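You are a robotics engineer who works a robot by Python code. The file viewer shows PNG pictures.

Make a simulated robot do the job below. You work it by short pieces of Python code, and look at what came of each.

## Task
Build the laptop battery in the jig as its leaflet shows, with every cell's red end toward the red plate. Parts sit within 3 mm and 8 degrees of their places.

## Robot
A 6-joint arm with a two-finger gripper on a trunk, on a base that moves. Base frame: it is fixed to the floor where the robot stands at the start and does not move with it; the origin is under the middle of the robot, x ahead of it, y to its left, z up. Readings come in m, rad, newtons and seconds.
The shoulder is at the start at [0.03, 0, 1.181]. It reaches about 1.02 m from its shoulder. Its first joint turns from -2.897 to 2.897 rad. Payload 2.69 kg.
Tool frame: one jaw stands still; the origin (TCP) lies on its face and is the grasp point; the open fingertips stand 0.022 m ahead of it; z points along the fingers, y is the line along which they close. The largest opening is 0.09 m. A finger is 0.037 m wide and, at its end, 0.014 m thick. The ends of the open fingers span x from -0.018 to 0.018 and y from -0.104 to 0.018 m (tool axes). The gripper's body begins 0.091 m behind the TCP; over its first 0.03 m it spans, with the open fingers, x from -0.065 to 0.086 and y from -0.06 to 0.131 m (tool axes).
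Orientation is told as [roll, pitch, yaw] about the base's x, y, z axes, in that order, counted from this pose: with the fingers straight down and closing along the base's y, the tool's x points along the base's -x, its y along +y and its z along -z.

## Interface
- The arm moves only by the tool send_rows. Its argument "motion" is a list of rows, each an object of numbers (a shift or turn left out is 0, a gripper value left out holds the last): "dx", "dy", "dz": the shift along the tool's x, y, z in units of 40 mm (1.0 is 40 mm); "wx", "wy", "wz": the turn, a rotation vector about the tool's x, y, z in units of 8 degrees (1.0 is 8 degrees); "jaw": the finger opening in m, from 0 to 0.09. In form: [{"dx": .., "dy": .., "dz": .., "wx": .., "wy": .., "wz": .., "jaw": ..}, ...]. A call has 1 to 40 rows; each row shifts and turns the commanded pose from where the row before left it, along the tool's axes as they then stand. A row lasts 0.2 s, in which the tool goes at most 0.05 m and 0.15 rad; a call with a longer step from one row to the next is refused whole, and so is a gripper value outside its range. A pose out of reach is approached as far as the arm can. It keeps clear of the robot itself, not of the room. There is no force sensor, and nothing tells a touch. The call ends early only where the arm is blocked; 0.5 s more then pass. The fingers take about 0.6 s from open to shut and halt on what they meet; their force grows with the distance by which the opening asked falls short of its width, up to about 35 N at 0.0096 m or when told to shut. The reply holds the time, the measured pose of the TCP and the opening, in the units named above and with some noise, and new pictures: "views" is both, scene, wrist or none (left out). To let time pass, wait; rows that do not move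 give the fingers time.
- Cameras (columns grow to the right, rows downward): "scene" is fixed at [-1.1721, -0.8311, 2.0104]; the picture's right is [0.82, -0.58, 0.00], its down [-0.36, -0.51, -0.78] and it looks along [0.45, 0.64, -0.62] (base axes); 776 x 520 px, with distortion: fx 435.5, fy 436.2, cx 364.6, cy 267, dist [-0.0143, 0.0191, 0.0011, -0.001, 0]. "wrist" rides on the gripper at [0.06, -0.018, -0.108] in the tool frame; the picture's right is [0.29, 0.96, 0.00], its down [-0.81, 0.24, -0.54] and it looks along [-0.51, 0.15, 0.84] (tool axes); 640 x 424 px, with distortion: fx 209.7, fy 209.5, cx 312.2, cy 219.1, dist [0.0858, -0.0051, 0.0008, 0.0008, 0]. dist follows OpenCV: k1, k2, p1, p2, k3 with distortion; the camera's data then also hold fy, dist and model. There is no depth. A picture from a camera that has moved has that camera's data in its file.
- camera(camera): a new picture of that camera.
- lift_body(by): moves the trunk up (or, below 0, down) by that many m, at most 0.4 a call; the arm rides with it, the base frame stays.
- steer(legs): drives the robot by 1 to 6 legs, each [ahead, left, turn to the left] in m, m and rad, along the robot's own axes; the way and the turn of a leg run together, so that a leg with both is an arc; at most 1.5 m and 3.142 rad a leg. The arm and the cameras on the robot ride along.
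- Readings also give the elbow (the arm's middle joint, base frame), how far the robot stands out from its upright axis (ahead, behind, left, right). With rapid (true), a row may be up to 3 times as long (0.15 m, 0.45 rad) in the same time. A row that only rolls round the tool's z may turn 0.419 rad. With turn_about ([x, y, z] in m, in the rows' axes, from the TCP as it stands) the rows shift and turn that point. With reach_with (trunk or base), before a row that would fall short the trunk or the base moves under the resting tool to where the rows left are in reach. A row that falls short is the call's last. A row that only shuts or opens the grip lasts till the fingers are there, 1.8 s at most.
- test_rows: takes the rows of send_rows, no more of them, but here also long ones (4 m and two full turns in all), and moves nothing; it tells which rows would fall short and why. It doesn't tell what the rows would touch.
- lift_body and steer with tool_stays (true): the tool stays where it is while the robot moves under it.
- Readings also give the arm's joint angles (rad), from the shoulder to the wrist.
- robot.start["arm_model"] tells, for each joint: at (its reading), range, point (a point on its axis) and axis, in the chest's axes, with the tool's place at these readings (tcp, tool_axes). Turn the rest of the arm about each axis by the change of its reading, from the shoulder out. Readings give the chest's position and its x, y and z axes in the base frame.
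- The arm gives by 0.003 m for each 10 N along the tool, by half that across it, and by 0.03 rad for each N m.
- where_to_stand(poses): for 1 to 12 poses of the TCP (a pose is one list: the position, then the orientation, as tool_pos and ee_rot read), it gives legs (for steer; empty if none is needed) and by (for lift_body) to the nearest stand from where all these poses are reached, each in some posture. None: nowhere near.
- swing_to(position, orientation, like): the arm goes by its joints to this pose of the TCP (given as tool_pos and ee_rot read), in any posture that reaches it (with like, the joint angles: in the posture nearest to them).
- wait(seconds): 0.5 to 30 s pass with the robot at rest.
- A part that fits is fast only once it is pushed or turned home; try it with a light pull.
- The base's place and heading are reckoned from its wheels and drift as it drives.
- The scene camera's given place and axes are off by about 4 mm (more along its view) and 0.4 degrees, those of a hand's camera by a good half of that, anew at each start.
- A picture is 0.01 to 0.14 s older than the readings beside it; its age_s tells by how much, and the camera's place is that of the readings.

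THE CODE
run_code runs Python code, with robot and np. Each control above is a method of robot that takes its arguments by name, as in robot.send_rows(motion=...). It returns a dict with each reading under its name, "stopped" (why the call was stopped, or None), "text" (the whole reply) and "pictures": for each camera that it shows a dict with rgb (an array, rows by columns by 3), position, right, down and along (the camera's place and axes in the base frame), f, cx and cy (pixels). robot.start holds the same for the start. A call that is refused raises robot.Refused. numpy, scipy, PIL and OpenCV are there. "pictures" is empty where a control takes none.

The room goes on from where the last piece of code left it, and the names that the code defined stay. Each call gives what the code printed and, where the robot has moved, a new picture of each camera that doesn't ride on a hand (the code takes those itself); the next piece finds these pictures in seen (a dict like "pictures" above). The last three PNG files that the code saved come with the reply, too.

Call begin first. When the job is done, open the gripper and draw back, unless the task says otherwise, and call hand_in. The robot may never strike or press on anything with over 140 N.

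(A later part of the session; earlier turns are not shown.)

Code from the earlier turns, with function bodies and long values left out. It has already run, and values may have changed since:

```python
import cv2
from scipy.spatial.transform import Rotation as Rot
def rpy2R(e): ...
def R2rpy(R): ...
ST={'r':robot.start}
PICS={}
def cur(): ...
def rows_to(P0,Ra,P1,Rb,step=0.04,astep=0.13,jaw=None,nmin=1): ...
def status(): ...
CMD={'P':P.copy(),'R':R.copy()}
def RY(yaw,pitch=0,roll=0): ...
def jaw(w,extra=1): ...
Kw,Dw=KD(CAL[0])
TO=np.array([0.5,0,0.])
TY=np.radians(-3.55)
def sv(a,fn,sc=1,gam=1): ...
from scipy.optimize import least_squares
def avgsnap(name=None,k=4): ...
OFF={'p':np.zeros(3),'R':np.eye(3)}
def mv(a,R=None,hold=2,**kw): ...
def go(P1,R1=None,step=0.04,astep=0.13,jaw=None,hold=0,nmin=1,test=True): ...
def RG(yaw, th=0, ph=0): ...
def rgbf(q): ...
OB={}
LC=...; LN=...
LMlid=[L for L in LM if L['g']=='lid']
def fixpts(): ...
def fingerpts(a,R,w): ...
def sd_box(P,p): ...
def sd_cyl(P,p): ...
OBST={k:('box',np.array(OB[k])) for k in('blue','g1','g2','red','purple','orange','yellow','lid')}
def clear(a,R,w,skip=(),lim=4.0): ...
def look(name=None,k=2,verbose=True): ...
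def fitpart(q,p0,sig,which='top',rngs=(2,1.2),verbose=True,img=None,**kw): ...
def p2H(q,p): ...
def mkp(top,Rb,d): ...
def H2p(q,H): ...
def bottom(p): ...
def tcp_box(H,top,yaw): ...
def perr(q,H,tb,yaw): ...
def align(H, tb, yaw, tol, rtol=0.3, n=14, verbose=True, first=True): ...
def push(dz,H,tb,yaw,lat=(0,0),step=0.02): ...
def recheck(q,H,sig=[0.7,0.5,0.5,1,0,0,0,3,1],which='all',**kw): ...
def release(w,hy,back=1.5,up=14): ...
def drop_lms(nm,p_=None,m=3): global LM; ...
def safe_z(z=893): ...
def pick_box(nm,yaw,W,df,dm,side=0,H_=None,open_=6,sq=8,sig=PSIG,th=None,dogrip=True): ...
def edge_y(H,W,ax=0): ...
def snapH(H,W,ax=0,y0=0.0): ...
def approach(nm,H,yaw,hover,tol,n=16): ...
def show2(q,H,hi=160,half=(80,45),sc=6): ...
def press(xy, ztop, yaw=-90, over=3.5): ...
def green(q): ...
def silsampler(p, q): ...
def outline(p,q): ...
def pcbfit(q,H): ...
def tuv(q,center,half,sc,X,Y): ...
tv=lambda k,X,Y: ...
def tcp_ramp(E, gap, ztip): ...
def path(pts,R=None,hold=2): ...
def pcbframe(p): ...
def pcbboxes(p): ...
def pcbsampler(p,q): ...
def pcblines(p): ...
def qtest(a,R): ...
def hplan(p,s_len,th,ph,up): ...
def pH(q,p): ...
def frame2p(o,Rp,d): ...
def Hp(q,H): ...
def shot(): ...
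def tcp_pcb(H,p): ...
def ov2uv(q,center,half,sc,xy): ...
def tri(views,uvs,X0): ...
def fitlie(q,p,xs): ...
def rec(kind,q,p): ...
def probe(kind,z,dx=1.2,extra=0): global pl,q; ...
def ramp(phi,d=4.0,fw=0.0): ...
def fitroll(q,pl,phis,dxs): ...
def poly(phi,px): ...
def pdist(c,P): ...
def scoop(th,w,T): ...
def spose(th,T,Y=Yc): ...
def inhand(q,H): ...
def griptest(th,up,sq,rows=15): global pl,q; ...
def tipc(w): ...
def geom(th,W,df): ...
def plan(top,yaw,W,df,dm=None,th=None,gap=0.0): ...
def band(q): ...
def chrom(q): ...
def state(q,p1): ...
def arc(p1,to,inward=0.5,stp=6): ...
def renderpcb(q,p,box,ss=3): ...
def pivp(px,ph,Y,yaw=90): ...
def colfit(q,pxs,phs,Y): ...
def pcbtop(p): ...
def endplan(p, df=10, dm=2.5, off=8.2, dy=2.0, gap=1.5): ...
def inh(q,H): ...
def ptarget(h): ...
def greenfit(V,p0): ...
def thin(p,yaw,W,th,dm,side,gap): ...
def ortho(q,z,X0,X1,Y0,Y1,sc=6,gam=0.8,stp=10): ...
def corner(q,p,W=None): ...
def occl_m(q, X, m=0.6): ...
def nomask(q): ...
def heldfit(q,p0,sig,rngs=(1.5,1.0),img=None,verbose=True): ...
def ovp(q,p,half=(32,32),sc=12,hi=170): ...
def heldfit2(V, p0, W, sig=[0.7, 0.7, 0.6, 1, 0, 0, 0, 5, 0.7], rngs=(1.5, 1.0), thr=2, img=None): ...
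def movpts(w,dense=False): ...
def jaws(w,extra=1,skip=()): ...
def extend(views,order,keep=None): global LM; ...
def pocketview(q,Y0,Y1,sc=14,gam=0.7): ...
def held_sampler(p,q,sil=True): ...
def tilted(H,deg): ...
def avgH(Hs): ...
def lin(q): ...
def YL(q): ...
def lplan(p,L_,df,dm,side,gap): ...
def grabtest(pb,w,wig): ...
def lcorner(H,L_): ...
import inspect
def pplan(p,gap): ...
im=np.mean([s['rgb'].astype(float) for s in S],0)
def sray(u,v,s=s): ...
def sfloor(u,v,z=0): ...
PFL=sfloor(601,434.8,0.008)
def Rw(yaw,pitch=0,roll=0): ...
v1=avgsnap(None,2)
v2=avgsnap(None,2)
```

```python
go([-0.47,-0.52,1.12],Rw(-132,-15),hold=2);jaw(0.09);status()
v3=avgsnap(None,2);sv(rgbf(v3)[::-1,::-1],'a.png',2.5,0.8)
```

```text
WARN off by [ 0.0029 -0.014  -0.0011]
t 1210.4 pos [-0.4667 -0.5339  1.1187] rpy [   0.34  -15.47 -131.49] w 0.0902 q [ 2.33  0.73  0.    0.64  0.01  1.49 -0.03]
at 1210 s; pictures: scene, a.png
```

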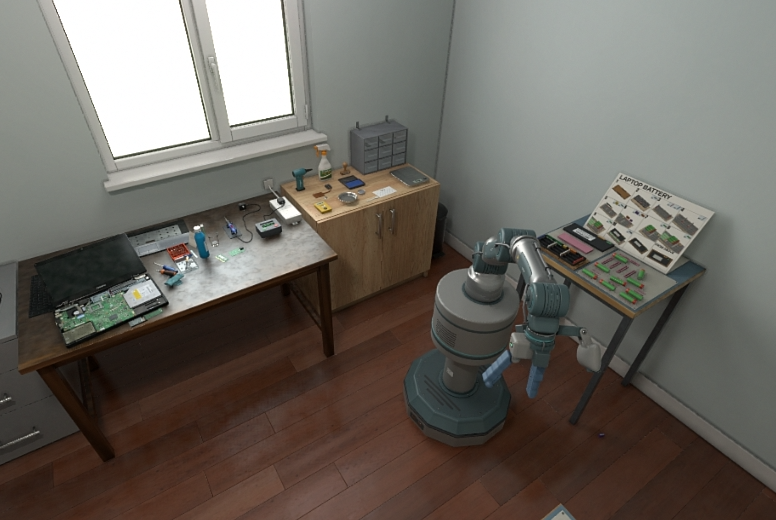

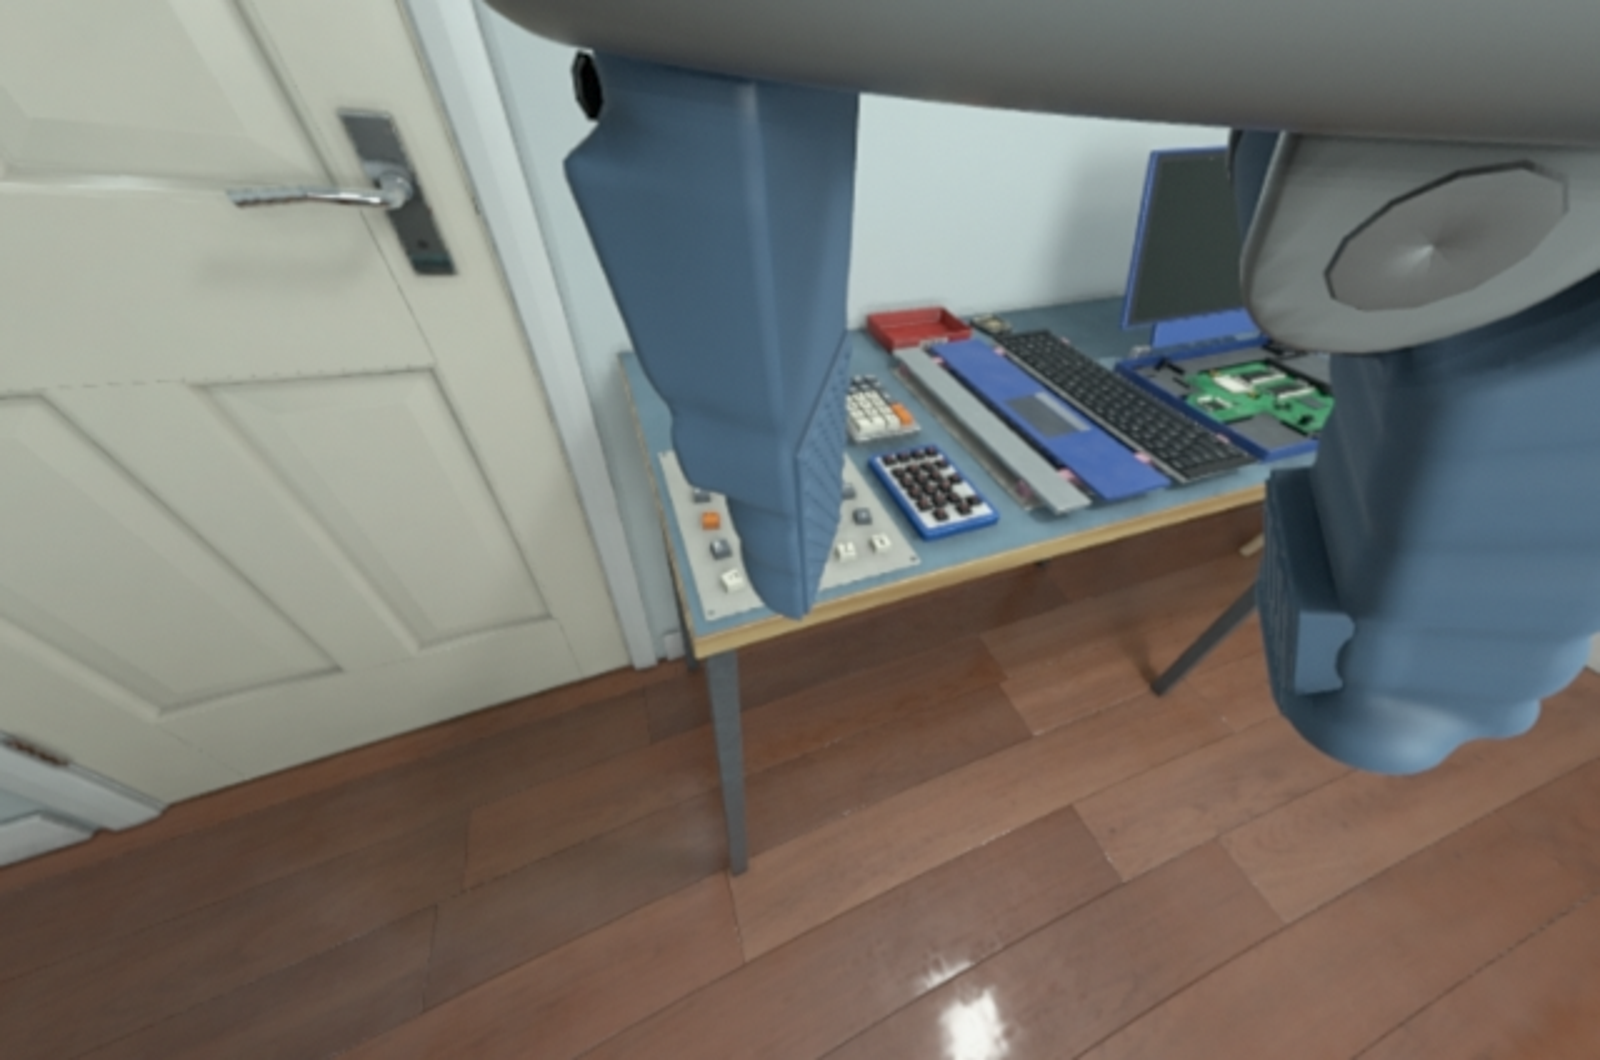

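```python
AM=robot.start['arm_model'];JI=[0,1,3,4,5,6]
def fk(qq,chest=None):
    pts=np.array(AM['point']+[AM['tcp']],float);ax=np.array(AM['axis'],float);Rt=np.array(AM['tool_axes'],float).T
    for i in JI:
        Q=Rot.from_rotvec(ax[i]/np.linalg.norm(ax[i])*(qq[i]-AM['at'][i])).as_matrix();o=pts[i].copy()
        pts[i+1:]=(pts[i+1:]-o)@Q.T+o;ax[i+1:]=ax[i+1:]@Q.T;Rt=Q@Rt
    cp,cR=chest if chest is not None else (np.array(ST['r']['chest position']),np.array(ST['r']['chest axes']).T)
    return pts@cR.T+cp,cR@Rt
pts,Rt=fk(ST['r']['joint angles']);print(pts[-1],ST['r']['tool_pos'],pts[3],ST['r']['elbow']);print(np.degrees(Rot.from_matrix(Rt.T@cur()[1]).as_rotvec()))
RNG=np.array(AM['range'])
def ik(P,R,q0=None,chest=None):
    q0=np.array(ST['r']['joint angles'] if q0 is None else q0,float)
    def res(x):
        qq=q0.copy();qq[JI]=x;p,Rt=fk(qq,chest);return np.r_[(p[-1]-P),0.2*Rot.from_matrix(Rt.T@R).as_rotvec()]
    s=least_squares(res,np.clip(q0[JI],RNG[JI,0]+1e-4,RNG[JI,1]-1e-4),bounds=(RNG[JI,0],RNG[JI,1]));qq=q0.copy();qq[JI]=s.x;return qq,np.linalg.norm(s.fun)
for r_ in (0.36,0.38,0.40,0.42,0.45,0.5):
    for z in np.arange(0.08,0.2,0.005):
        qq,e=ik(np.array([0,-r_,z]),Rw(-90),[1.57,1.9,0,0.9,0,0.2,0],(np.array([0,0,0.93]),np.eye(3)))
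        if e<3e-4: print(r_,z.round(3),qq.round(2));break
jaw(0.05)
go([-0.30,-0.42,1.12],Rw(-125),hold=0);go([0.0,-0.52,1.05],Rw(-90),hold=1);status()
P0,R0=CMD['P'],CMD['R']
print(robot.test_rows(motion=rows_to(P0,R0,np.array([0,-0.52,0.3]),Rw(-90),step=0.1))['text'])
```

```text
[-0.4685 -0.5297  1.1196] [-0.4667, -0.5339, 1.1187] [-0.1807 -0.2196  1.2393] [-0.1765, -0.2161, 1.2424]
[ 0.0625 -0.1227  0.0387]
0.36 0.095 [ 1.65  2.05  0.    1.14  0.03 -0.05 -0.11]
0.38 0.095 [ 1.65  2.06  0.    1.08 -0.22  0.01  0.15]
0.4 0.1 [ 1.64  2.05  0.    1.04 -0.03  0.06 -0.05]
0.42 0.105 [ 1.64  2.04  0.    0.99 -0.01  0.11 -0.06]
0.45 0.11 [ 1.64  2.05  0.    0.89 -0.01  0.2  -0.06]
0.5 0.13 [ 1.63  2.05  0.    0.75 -0.    0.34 -0.05]
WARN off by [ 0.0065 -0.0082 -0.0032]
t 1216.2 pos [ 0.0049 -0.5258  1.0518] rpy [  0.    -0.46 -89.67] w 0.05 q [ 1.62  0.28  0.    1.54  0.    1.32 -0.05]
every row is in reach
at 1216 s; pictures: scene
```

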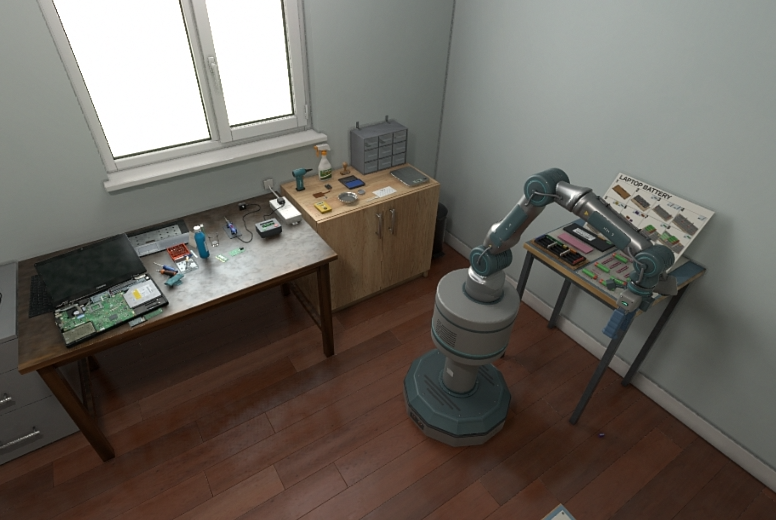

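```python
go([0.0,-0.52,0.3],Rw(-90),hold=1);status()
go([0.03,-0.50,0.2],Rw(-10),hold=2);status()
v4=avgsnap(None,4);sv(rgbf(v4)[::-1,::-1],'a.png',2.5,0.7)
go([0.0,-0.50,0.17],Rw(60),hold=2);status()
v5=avgsnap(None,4);sv(rgbf(v5)[::-1,::-1],'b.png',2.5,0.7)
```

```text
WARN off by [ 0.0037 -0.0092 -0.0001]
t 1220.4 pos [ 0.0037 -0.5292  0.2999] rpy [   0.06   -0.06 -179.74] w 0.05 q [ 1.62  1.65  0.    1.26 -0.01  0.23  1.52]
t 1223.7 pos [ 0.0311 -0.5084  0.2029] rpy [  0.29  -0.29 -99.64] w 0.05 q [1.57 1.91 0.   0.97 0.01 0.26 0.16]
WARN off by [ 0.0029 -0.0089  0.0031]
t 1226.2 pos [ 0.0029 -0.5089  0.1731] rpy [ -0.11  -0.29 -29.56] w 0.05 q [ 1.63  2.02  0.    0.79  0.01  0.32 -1.12]
at 1226 s; pictures: scene, a.png, b.png
```

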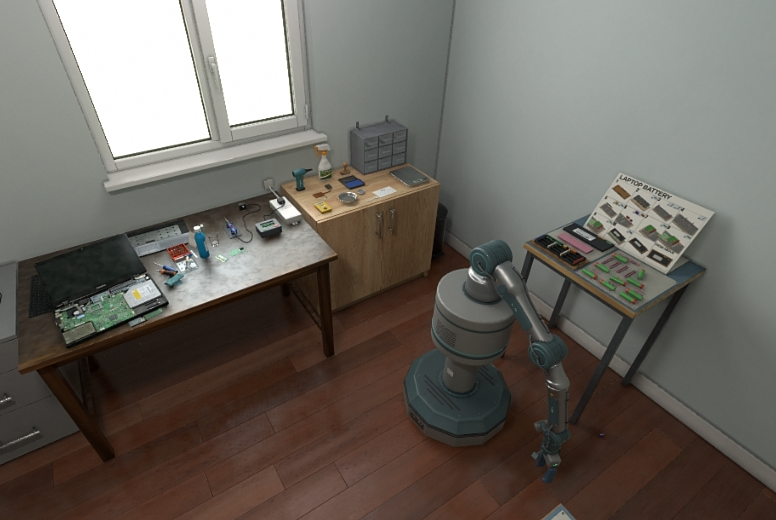

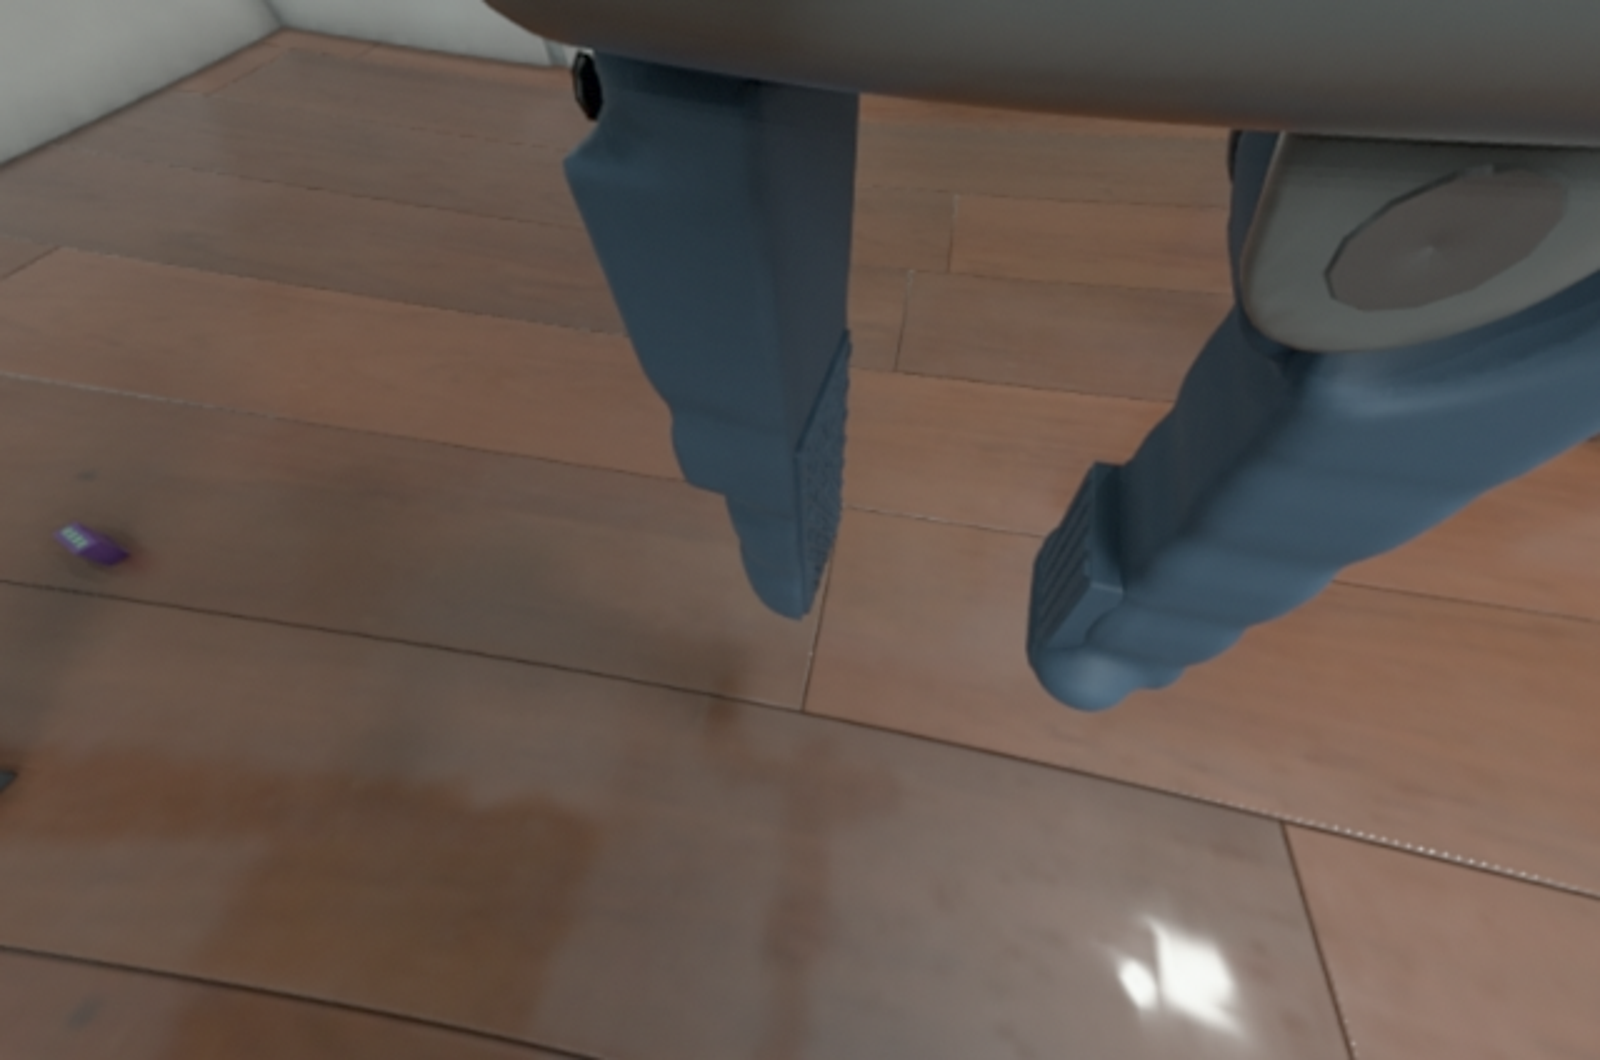

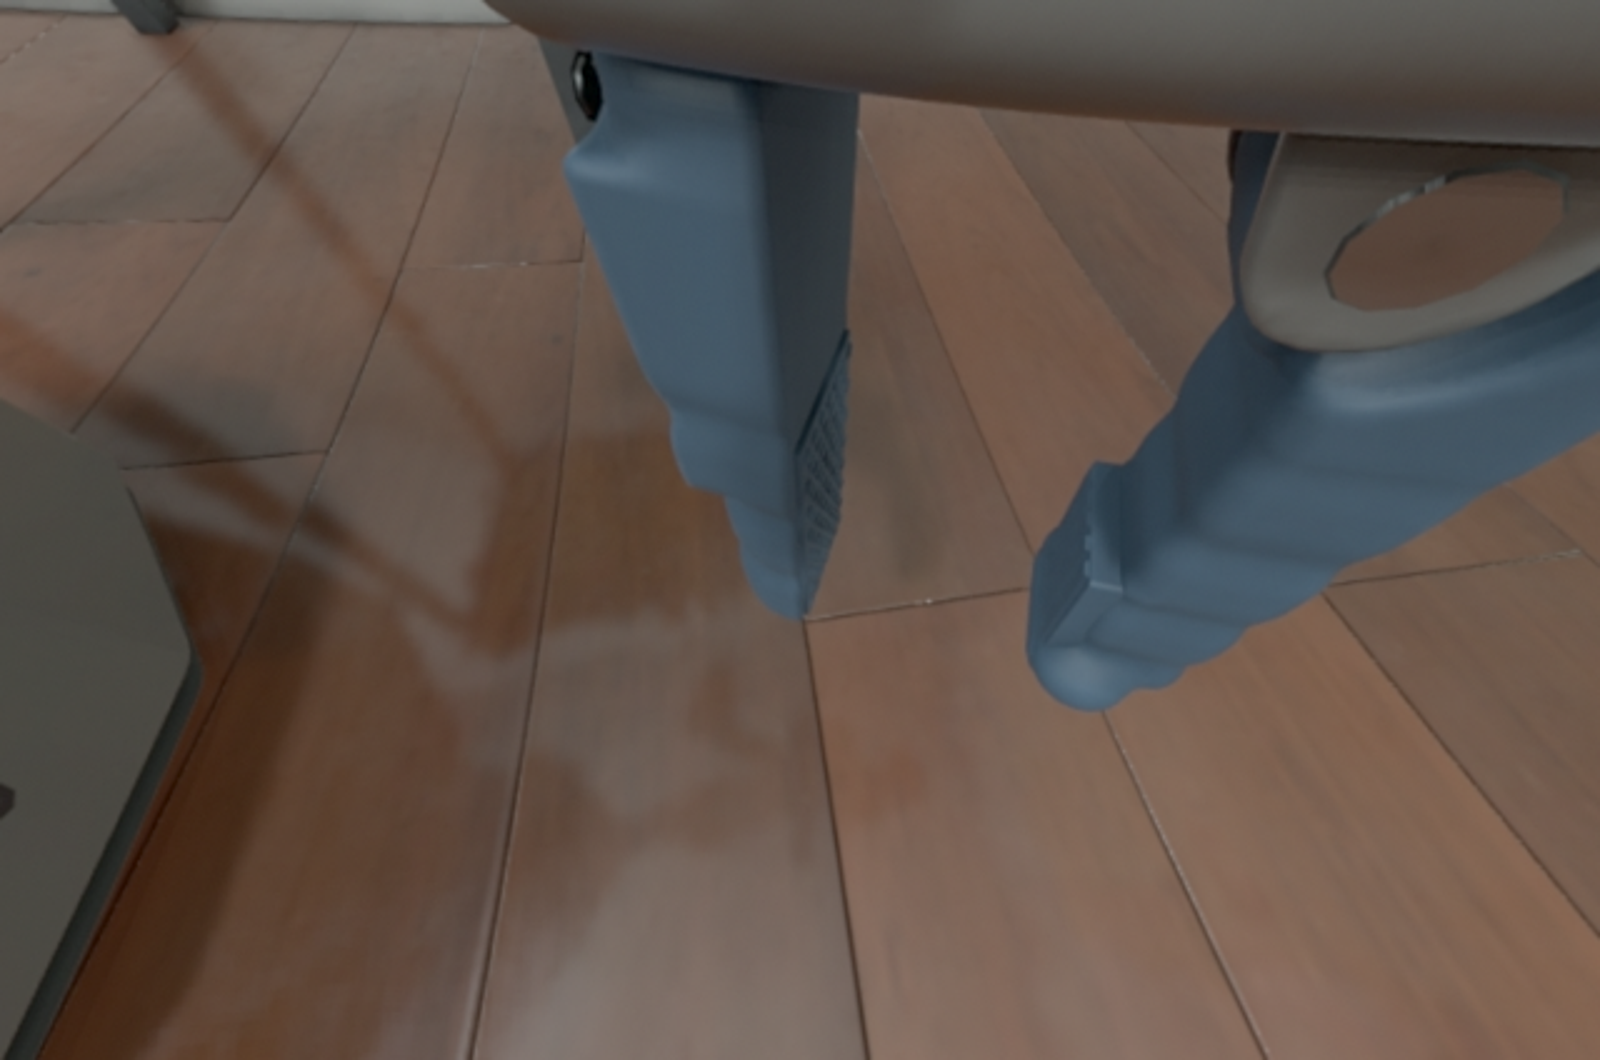

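```python
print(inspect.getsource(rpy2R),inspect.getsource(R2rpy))
R0=np.diag([-1.,1,-1])
import types,builtins,dis
def gnames(code):
    s=set(i.argval for i in dis.get_instructions(code) if i.opname=='LOAD_GLOBAL')
    for c in code.co_consts:
        if isinstance(c,types.CodeType): s|=gnames(c)
    return s
G_=globals();used={}
for k_,f_ in list(G_.items()):
    if isinstance(f_,types.FunctionType) and f_.__globals__ is G_:
        for n_ in gnames(f_.__code__):
            if n_ in G_ and not callable(G_[n_]) and not isinstance(G_[n_],types.ModuleType): used.setdefault(n_,[]).append(k_)
print({k:v[:3] for k,v in used.items()})
print(np.degrees(R2rpy(CMD['R'])),ST['r']['ee_rot'])
```

```text
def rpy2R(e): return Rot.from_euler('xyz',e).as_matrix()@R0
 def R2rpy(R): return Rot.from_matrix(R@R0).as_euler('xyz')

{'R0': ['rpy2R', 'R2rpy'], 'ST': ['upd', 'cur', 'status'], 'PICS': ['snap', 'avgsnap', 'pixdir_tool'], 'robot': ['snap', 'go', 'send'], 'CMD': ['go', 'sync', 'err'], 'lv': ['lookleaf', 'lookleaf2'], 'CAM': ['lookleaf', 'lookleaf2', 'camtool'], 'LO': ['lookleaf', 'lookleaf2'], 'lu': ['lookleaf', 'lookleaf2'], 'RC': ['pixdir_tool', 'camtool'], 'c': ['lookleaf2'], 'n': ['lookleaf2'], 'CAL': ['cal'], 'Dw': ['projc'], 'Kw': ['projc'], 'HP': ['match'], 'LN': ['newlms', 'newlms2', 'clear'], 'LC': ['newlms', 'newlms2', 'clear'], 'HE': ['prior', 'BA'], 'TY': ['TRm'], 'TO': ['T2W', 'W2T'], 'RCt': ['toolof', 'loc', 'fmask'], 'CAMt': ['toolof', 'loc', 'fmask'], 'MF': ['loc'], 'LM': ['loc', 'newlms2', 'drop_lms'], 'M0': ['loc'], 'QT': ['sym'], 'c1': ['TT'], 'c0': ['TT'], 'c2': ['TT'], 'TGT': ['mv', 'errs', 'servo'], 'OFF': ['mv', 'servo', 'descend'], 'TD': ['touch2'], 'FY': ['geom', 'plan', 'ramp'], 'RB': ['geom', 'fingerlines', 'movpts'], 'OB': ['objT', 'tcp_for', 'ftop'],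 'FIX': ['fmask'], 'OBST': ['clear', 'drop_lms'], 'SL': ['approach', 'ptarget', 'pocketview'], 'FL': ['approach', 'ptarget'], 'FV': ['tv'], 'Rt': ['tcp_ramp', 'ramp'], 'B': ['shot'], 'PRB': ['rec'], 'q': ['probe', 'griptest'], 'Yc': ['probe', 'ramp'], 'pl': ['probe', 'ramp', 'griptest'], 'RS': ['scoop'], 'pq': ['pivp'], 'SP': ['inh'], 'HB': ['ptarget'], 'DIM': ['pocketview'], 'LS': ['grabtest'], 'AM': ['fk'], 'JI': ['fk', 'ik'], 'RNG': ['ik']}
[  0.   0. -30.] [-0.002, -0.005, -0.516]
at 1226 s; pictures: none, as the robot has not moved
```

```python
go([0.0,-0.47,0.16],Rw(60,-8),hold=2);status()
v6=avgsnap(None,4);sv(rgbf(v6)[::-1,::-1],'a.png',2.5,0.6)
go([0.0,-0.58,0.24],Rw(60,-15),hold=2);status()
v7=avgsnap(None,4);sv(rgbf(v7)[::-1,::-1],'b.png',2.5,0.6)
```

```text
would fall short: row 13 (row 13: joint 2 at its end (1 is at the shoulder); short by 0.002 m and 0.052 rad; no clear posture reaches the last pose from here; it does with the base -0.071 m ahead and -0.071 to the left; it does with the tool turned by [-0.244, -0.07, -0.017] rad about the base axes; with reach_with the robot looks for a place from which the rows are in reach)
Traceback (most recent call last):
  File "code189", line 1, in <module>
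    go([0.0,-0.47,0.16],Rw(60,-8),hold=2);status()
    ~~^^^^^^^^^^^^^^^^^^^^^^^^^^^^^^^^^^^
  File "code37", line 26, in go
    if 'every row is in reach' not in t: print(t);raise Short()
                                                  ^^^^^^^^^^^^^
Short
at 1226 s; pictures: scene
```

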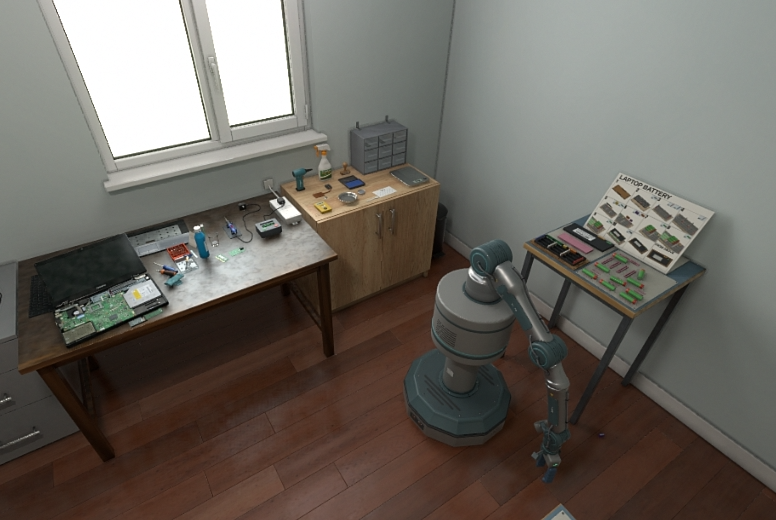

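```python
go([0.0,-0.43,0.17],Rw(60,-5),hold=2);status()
v6=avgsnap(None,4);sv(rgbf(v6)[::-1,::-1],'a.png',2.5,0.6)
go([0.0,-0.56,0.27],Rw(60,-10),hold=2);status()
v7=avgsnap(None,4);sv(rgbf(v7)[::-1,::-1],'b.png',2.5,0.6)
```

```text
WARN off by [ 0.0029 -0.0095  0.002 ]
t 1229.3 pos [ 0.0029 -0.4395  0.172 ] rpy [-0.29 -4.58 60.79] w 0.05 q [ 1.66  1.96  0.    1.04  0.18  0.22 -2.89]
t 1230.8 pos [ 0.0047 -0.5662  0.2729] rpy [ 0.06 -9.63 60.62] w 0.05 q [ 1.64  1.86  0.    0.76  0.11  0.68 -2.8 ]
at 1231 s; pictures: scene, a.png, b.png
```

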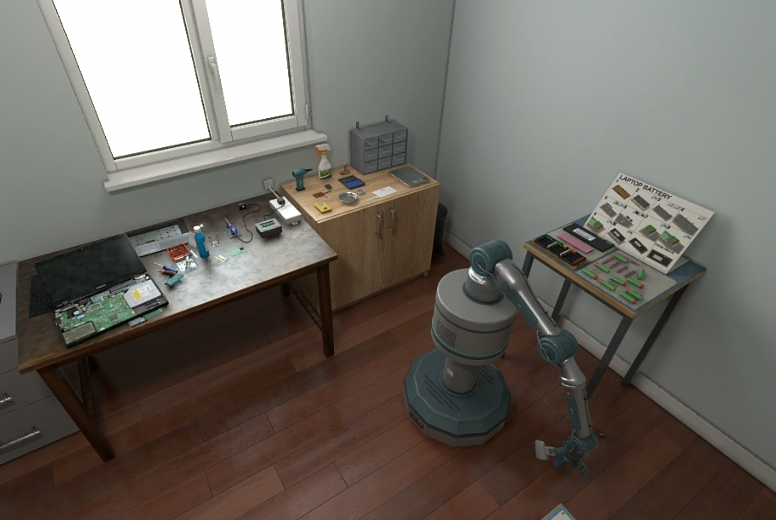

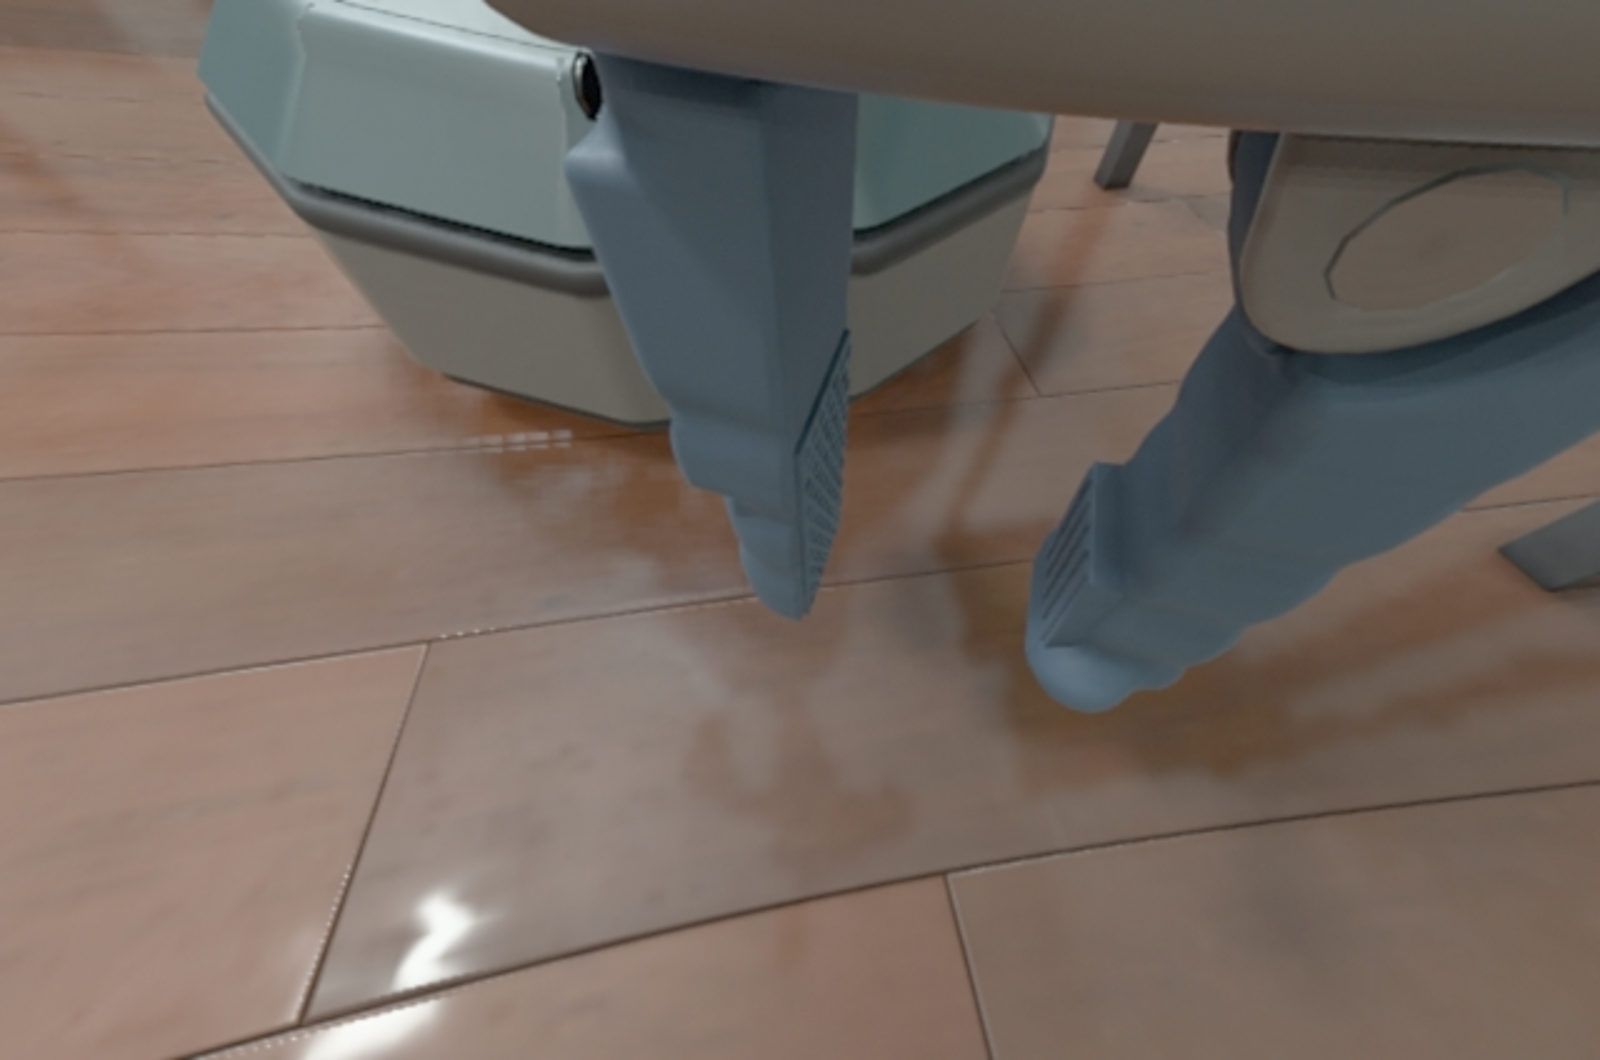

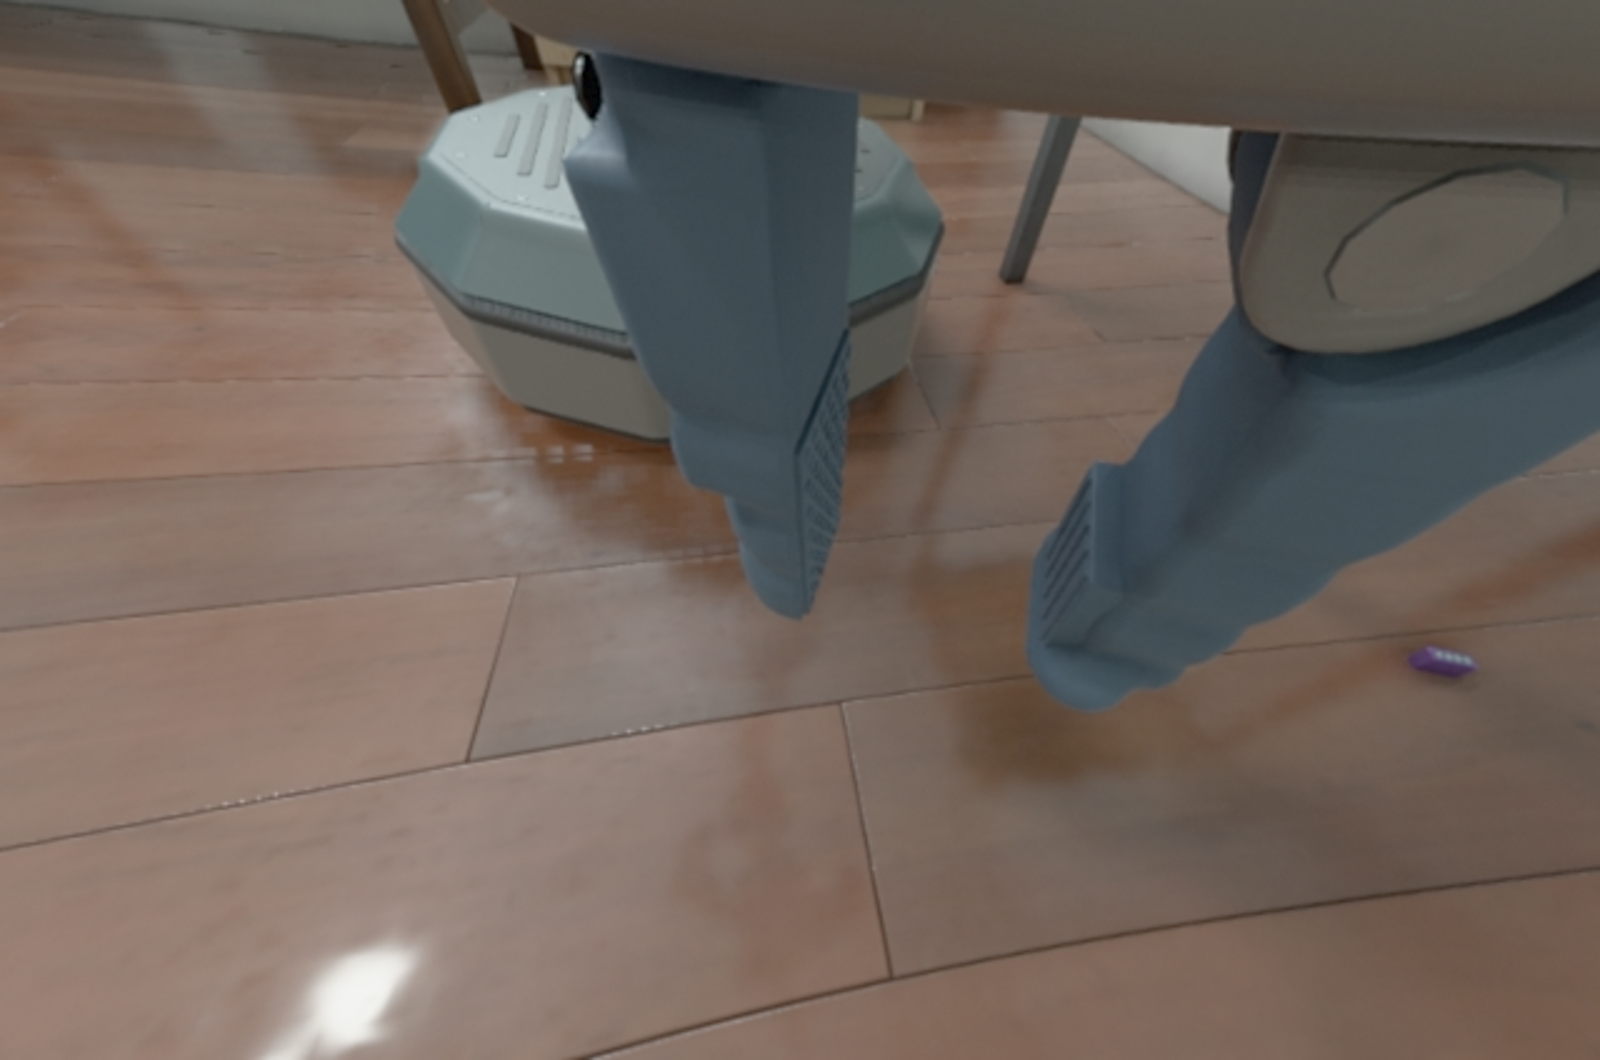

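```python
def wray(v,X,Y,sc=2.5):
    u=639-((X+0.5)/sc-0.5);w=423-((Y+0.5)/sc-0.5)
    x=cv2.undistortPoints(np.array([[[u,w]]],float),Kw,Dw)[0,0]
    d=x[0]*np.array(v['right'])+x[1]*np.array(v['down'])+np.array(v['along']);return np.array(v['position']),d/np.linalg.norm(d)
def tri(rs):
    A=sum(np.eye(3)-np.outer(d,d) for c_,d in rs);b=sum((np.eye(3)-np.outer(d,d))@c_ for c_,d in rs);X=np.linalg.solve(A,b);return X,[round(1e3*np.linalg.norm(np.cross(X-c_,d)),1) for c_,d in rs]
def onz(r,z=0): return r[0]+r[1]*(z-r[0][2])/r[1][2]
print('skirt corner',tri([wray(v6,635,427),wray(v7,655,440)]))
print('on floor',onz(wray(v6,635,427)),onz(wray(v7,655,440)),onz(wray(v5,203,678)))
print('plank joint',tri([wray(v6,428,643),wray(v7,517,576)]),tri([wray(v6,947,875),wray(v7,842,703)]))
print('part',tri([wray(v4,92,544),wray(v7,1443,662)]))
print('leg',onz(wray(v6,1501,552)),onz(wray(v6,1548,590)))
a_=rgbf(v6)[::-1,::-1][120:190,160:290];b_=rgbf(v5)[::-1,::-1][190:400,0:130]
sv(a_*1.5,'a.png',12,0.6);sv(b_*2,'b.png',6,0.6)
```

```text
skirt corner (array([-0.0601, -0.2904,  0.0741]), [np.float64(0.2), np.float64(0.2)])
on floor [-0.0763 -0.2105  0.    ] [-0.0712 -0.2016  0.    ] [ 0.0863 -0.2245  0.    ]
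plank joint (array([-0.1771, -0.3574,  0.006 ]), [np.float64(0.2), np.float64(0.2)]) (array([ 0.0488, -0.509 ,  0.0027]), [np.float64(0.7), np.float64(0.7)])
part (array([ 0.47  , -0.5608,  0.0142]), [np.float64(3.6), np.float64(3.6)])
leg [ 0.4234 -0.4192  0.    ] [ 0.4227 -0.4442  0.    ]
at 1231 s; pictures: a.png, b.png
```

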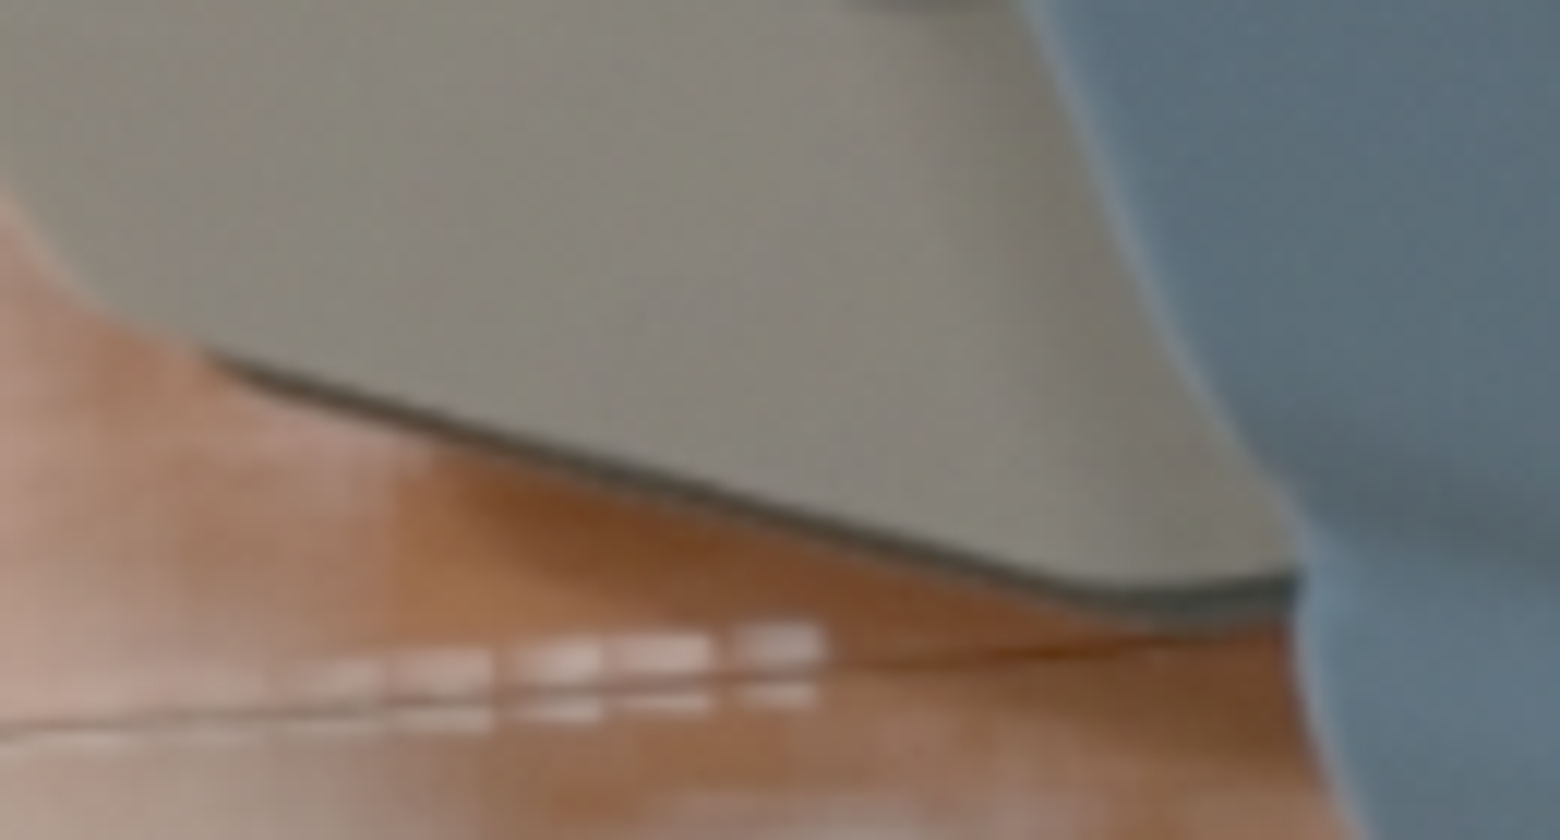

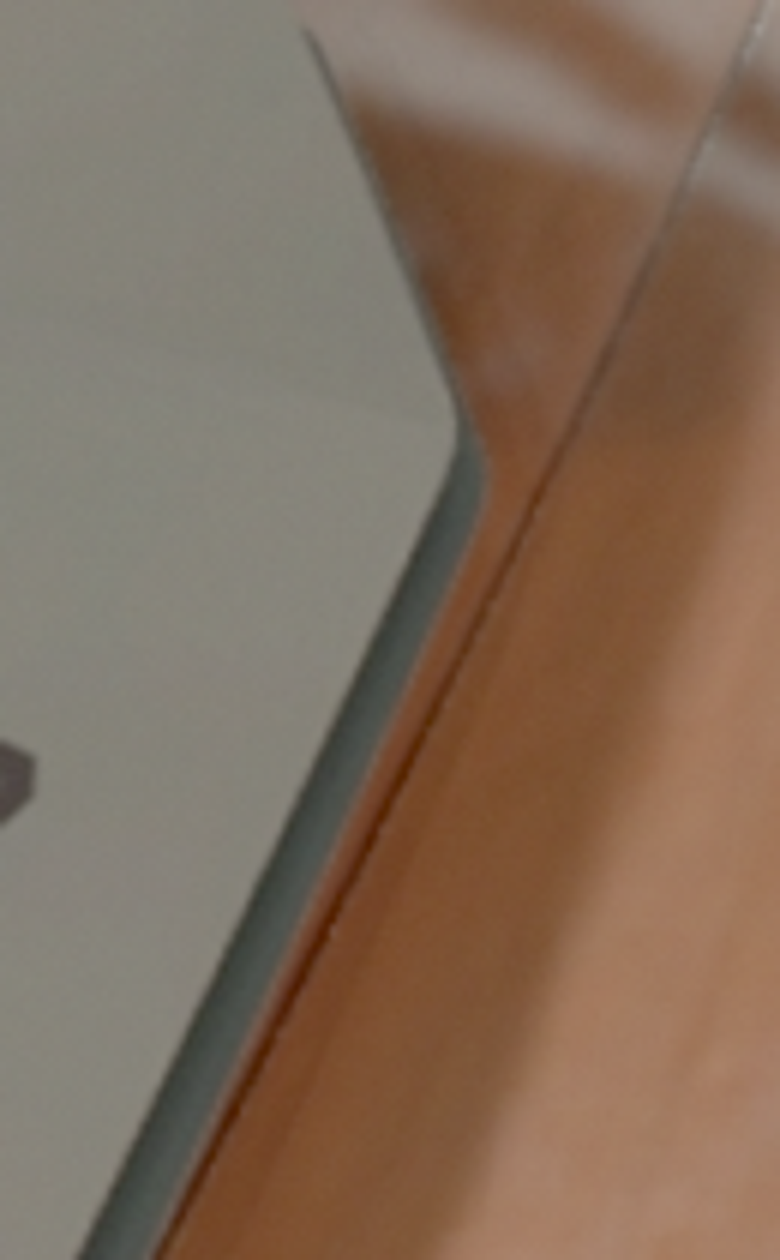

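```python
print([ (w_,np.round(tipc(w_),1)) for w_ in (0,10,24,50,70,88,90)])
print(OBST['lid'],OBST['riser'],OB.keys(),len(LMlid), LC,LN)
print([k for k in PICS])
```

```text
[(0, array([-8.3,  1.9])), (10, array([-18.3,   6. ])), (24, array([-32.3,   9.6])), (50, array([-58.3,  10.5])), (70, array([-78.3,   6.2])), (88, array([-96.3,  -2.1])), (90, array([-98.3,  -3.3]))]
('box', array([198.3083, -39.3558, 834.2239,  90.0393, 219.6574,  87.7104,  11.    ])) ('box', array([102.0567, -39.3296, 832.3028,  90.0144, 159.8451,  51.73  ,   9.    ])) dict_keys(['purple', 'orange', 'yellow', 'blue', 'g1', 'g2', 'red', 'lid', 'tray', 'jig', 'rib-10.430.3', 'rib-10.4-39.7', 'rib-10.4-109.7', 'rib-32.430.3', 'rib-32.4-39.7', 'rib-32.4-109.7', 'partition', 'front', 'back', 'left', 'right', 'pcbB', 'pcbF', 'yB', 'yF', 'oB', 'oF', 'pB', 'pF', 'pcbL', 'pcbR', 'yL', 'yR', 'oL', 'oR', 'pL', 'pR', 'pcb', 'riser']) 339 [ 0.7662 -0.1467  0.8719] [-0.8649  0.0542  0.499 ]
['l0', 'l1', 'L03', 'L02', 'L01', 'L00', 'L10', 'L11', 'L12', 'L13', 'L23', 'L22', 'L21', 'L20', 't0', 't1', 'jaw0.06', 'jaw0.04', 'jaw0.03', 'jaw0.02', 'jaw0.01', 'jaw0.0']
at 1231 s; pictures: none, as the robot has not moved
```

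```python
go([0.0,-0.53,0.32],Rw(-15),hold=0);go([0.0,-0.52,0.4],Rw(-90),hold=0);go([0.0,-0.52,1.05],Rw(-90),hold=0)
go([0.25,-0.44,1.06],Rw(-55),hold=0);go([0.45,-0.2,1.04],Rw(-20),hold=0)
OFF['p']=np.array([-0.002,0.,-0.002]);OFF['R']=np.eye(3)
mv([110,40,930],RG(0,0));jaw(0.06)
q=look(None,3,True);status();qL0=q
sv(rgbf(q)[::-1,::-1],'a.png',2.5,0.8)
```

```text
WARN off by [ 0.0032 -0.0109  0.0032]
WARN off by [ 0.003  -0.0084  0.0026]
inl 177 T [106.09  41.2  922.92] rpyT [-0.33  0.12  0.89] sd [0.07 0.05 0.08] vs reading [-0.5  0.7  1. ] vs cmd [-1.9  1.3 -5.1] w 0.06
t 1248.4 pos [0.6089 0.0338 0.9219] rpy [-0.52  0.23 -2.69] w 0.06 q [-0.06  0.49  0.    1.56 -0.01  1.09  0.11]
at 1248 s; pictures: scene, a.png
```

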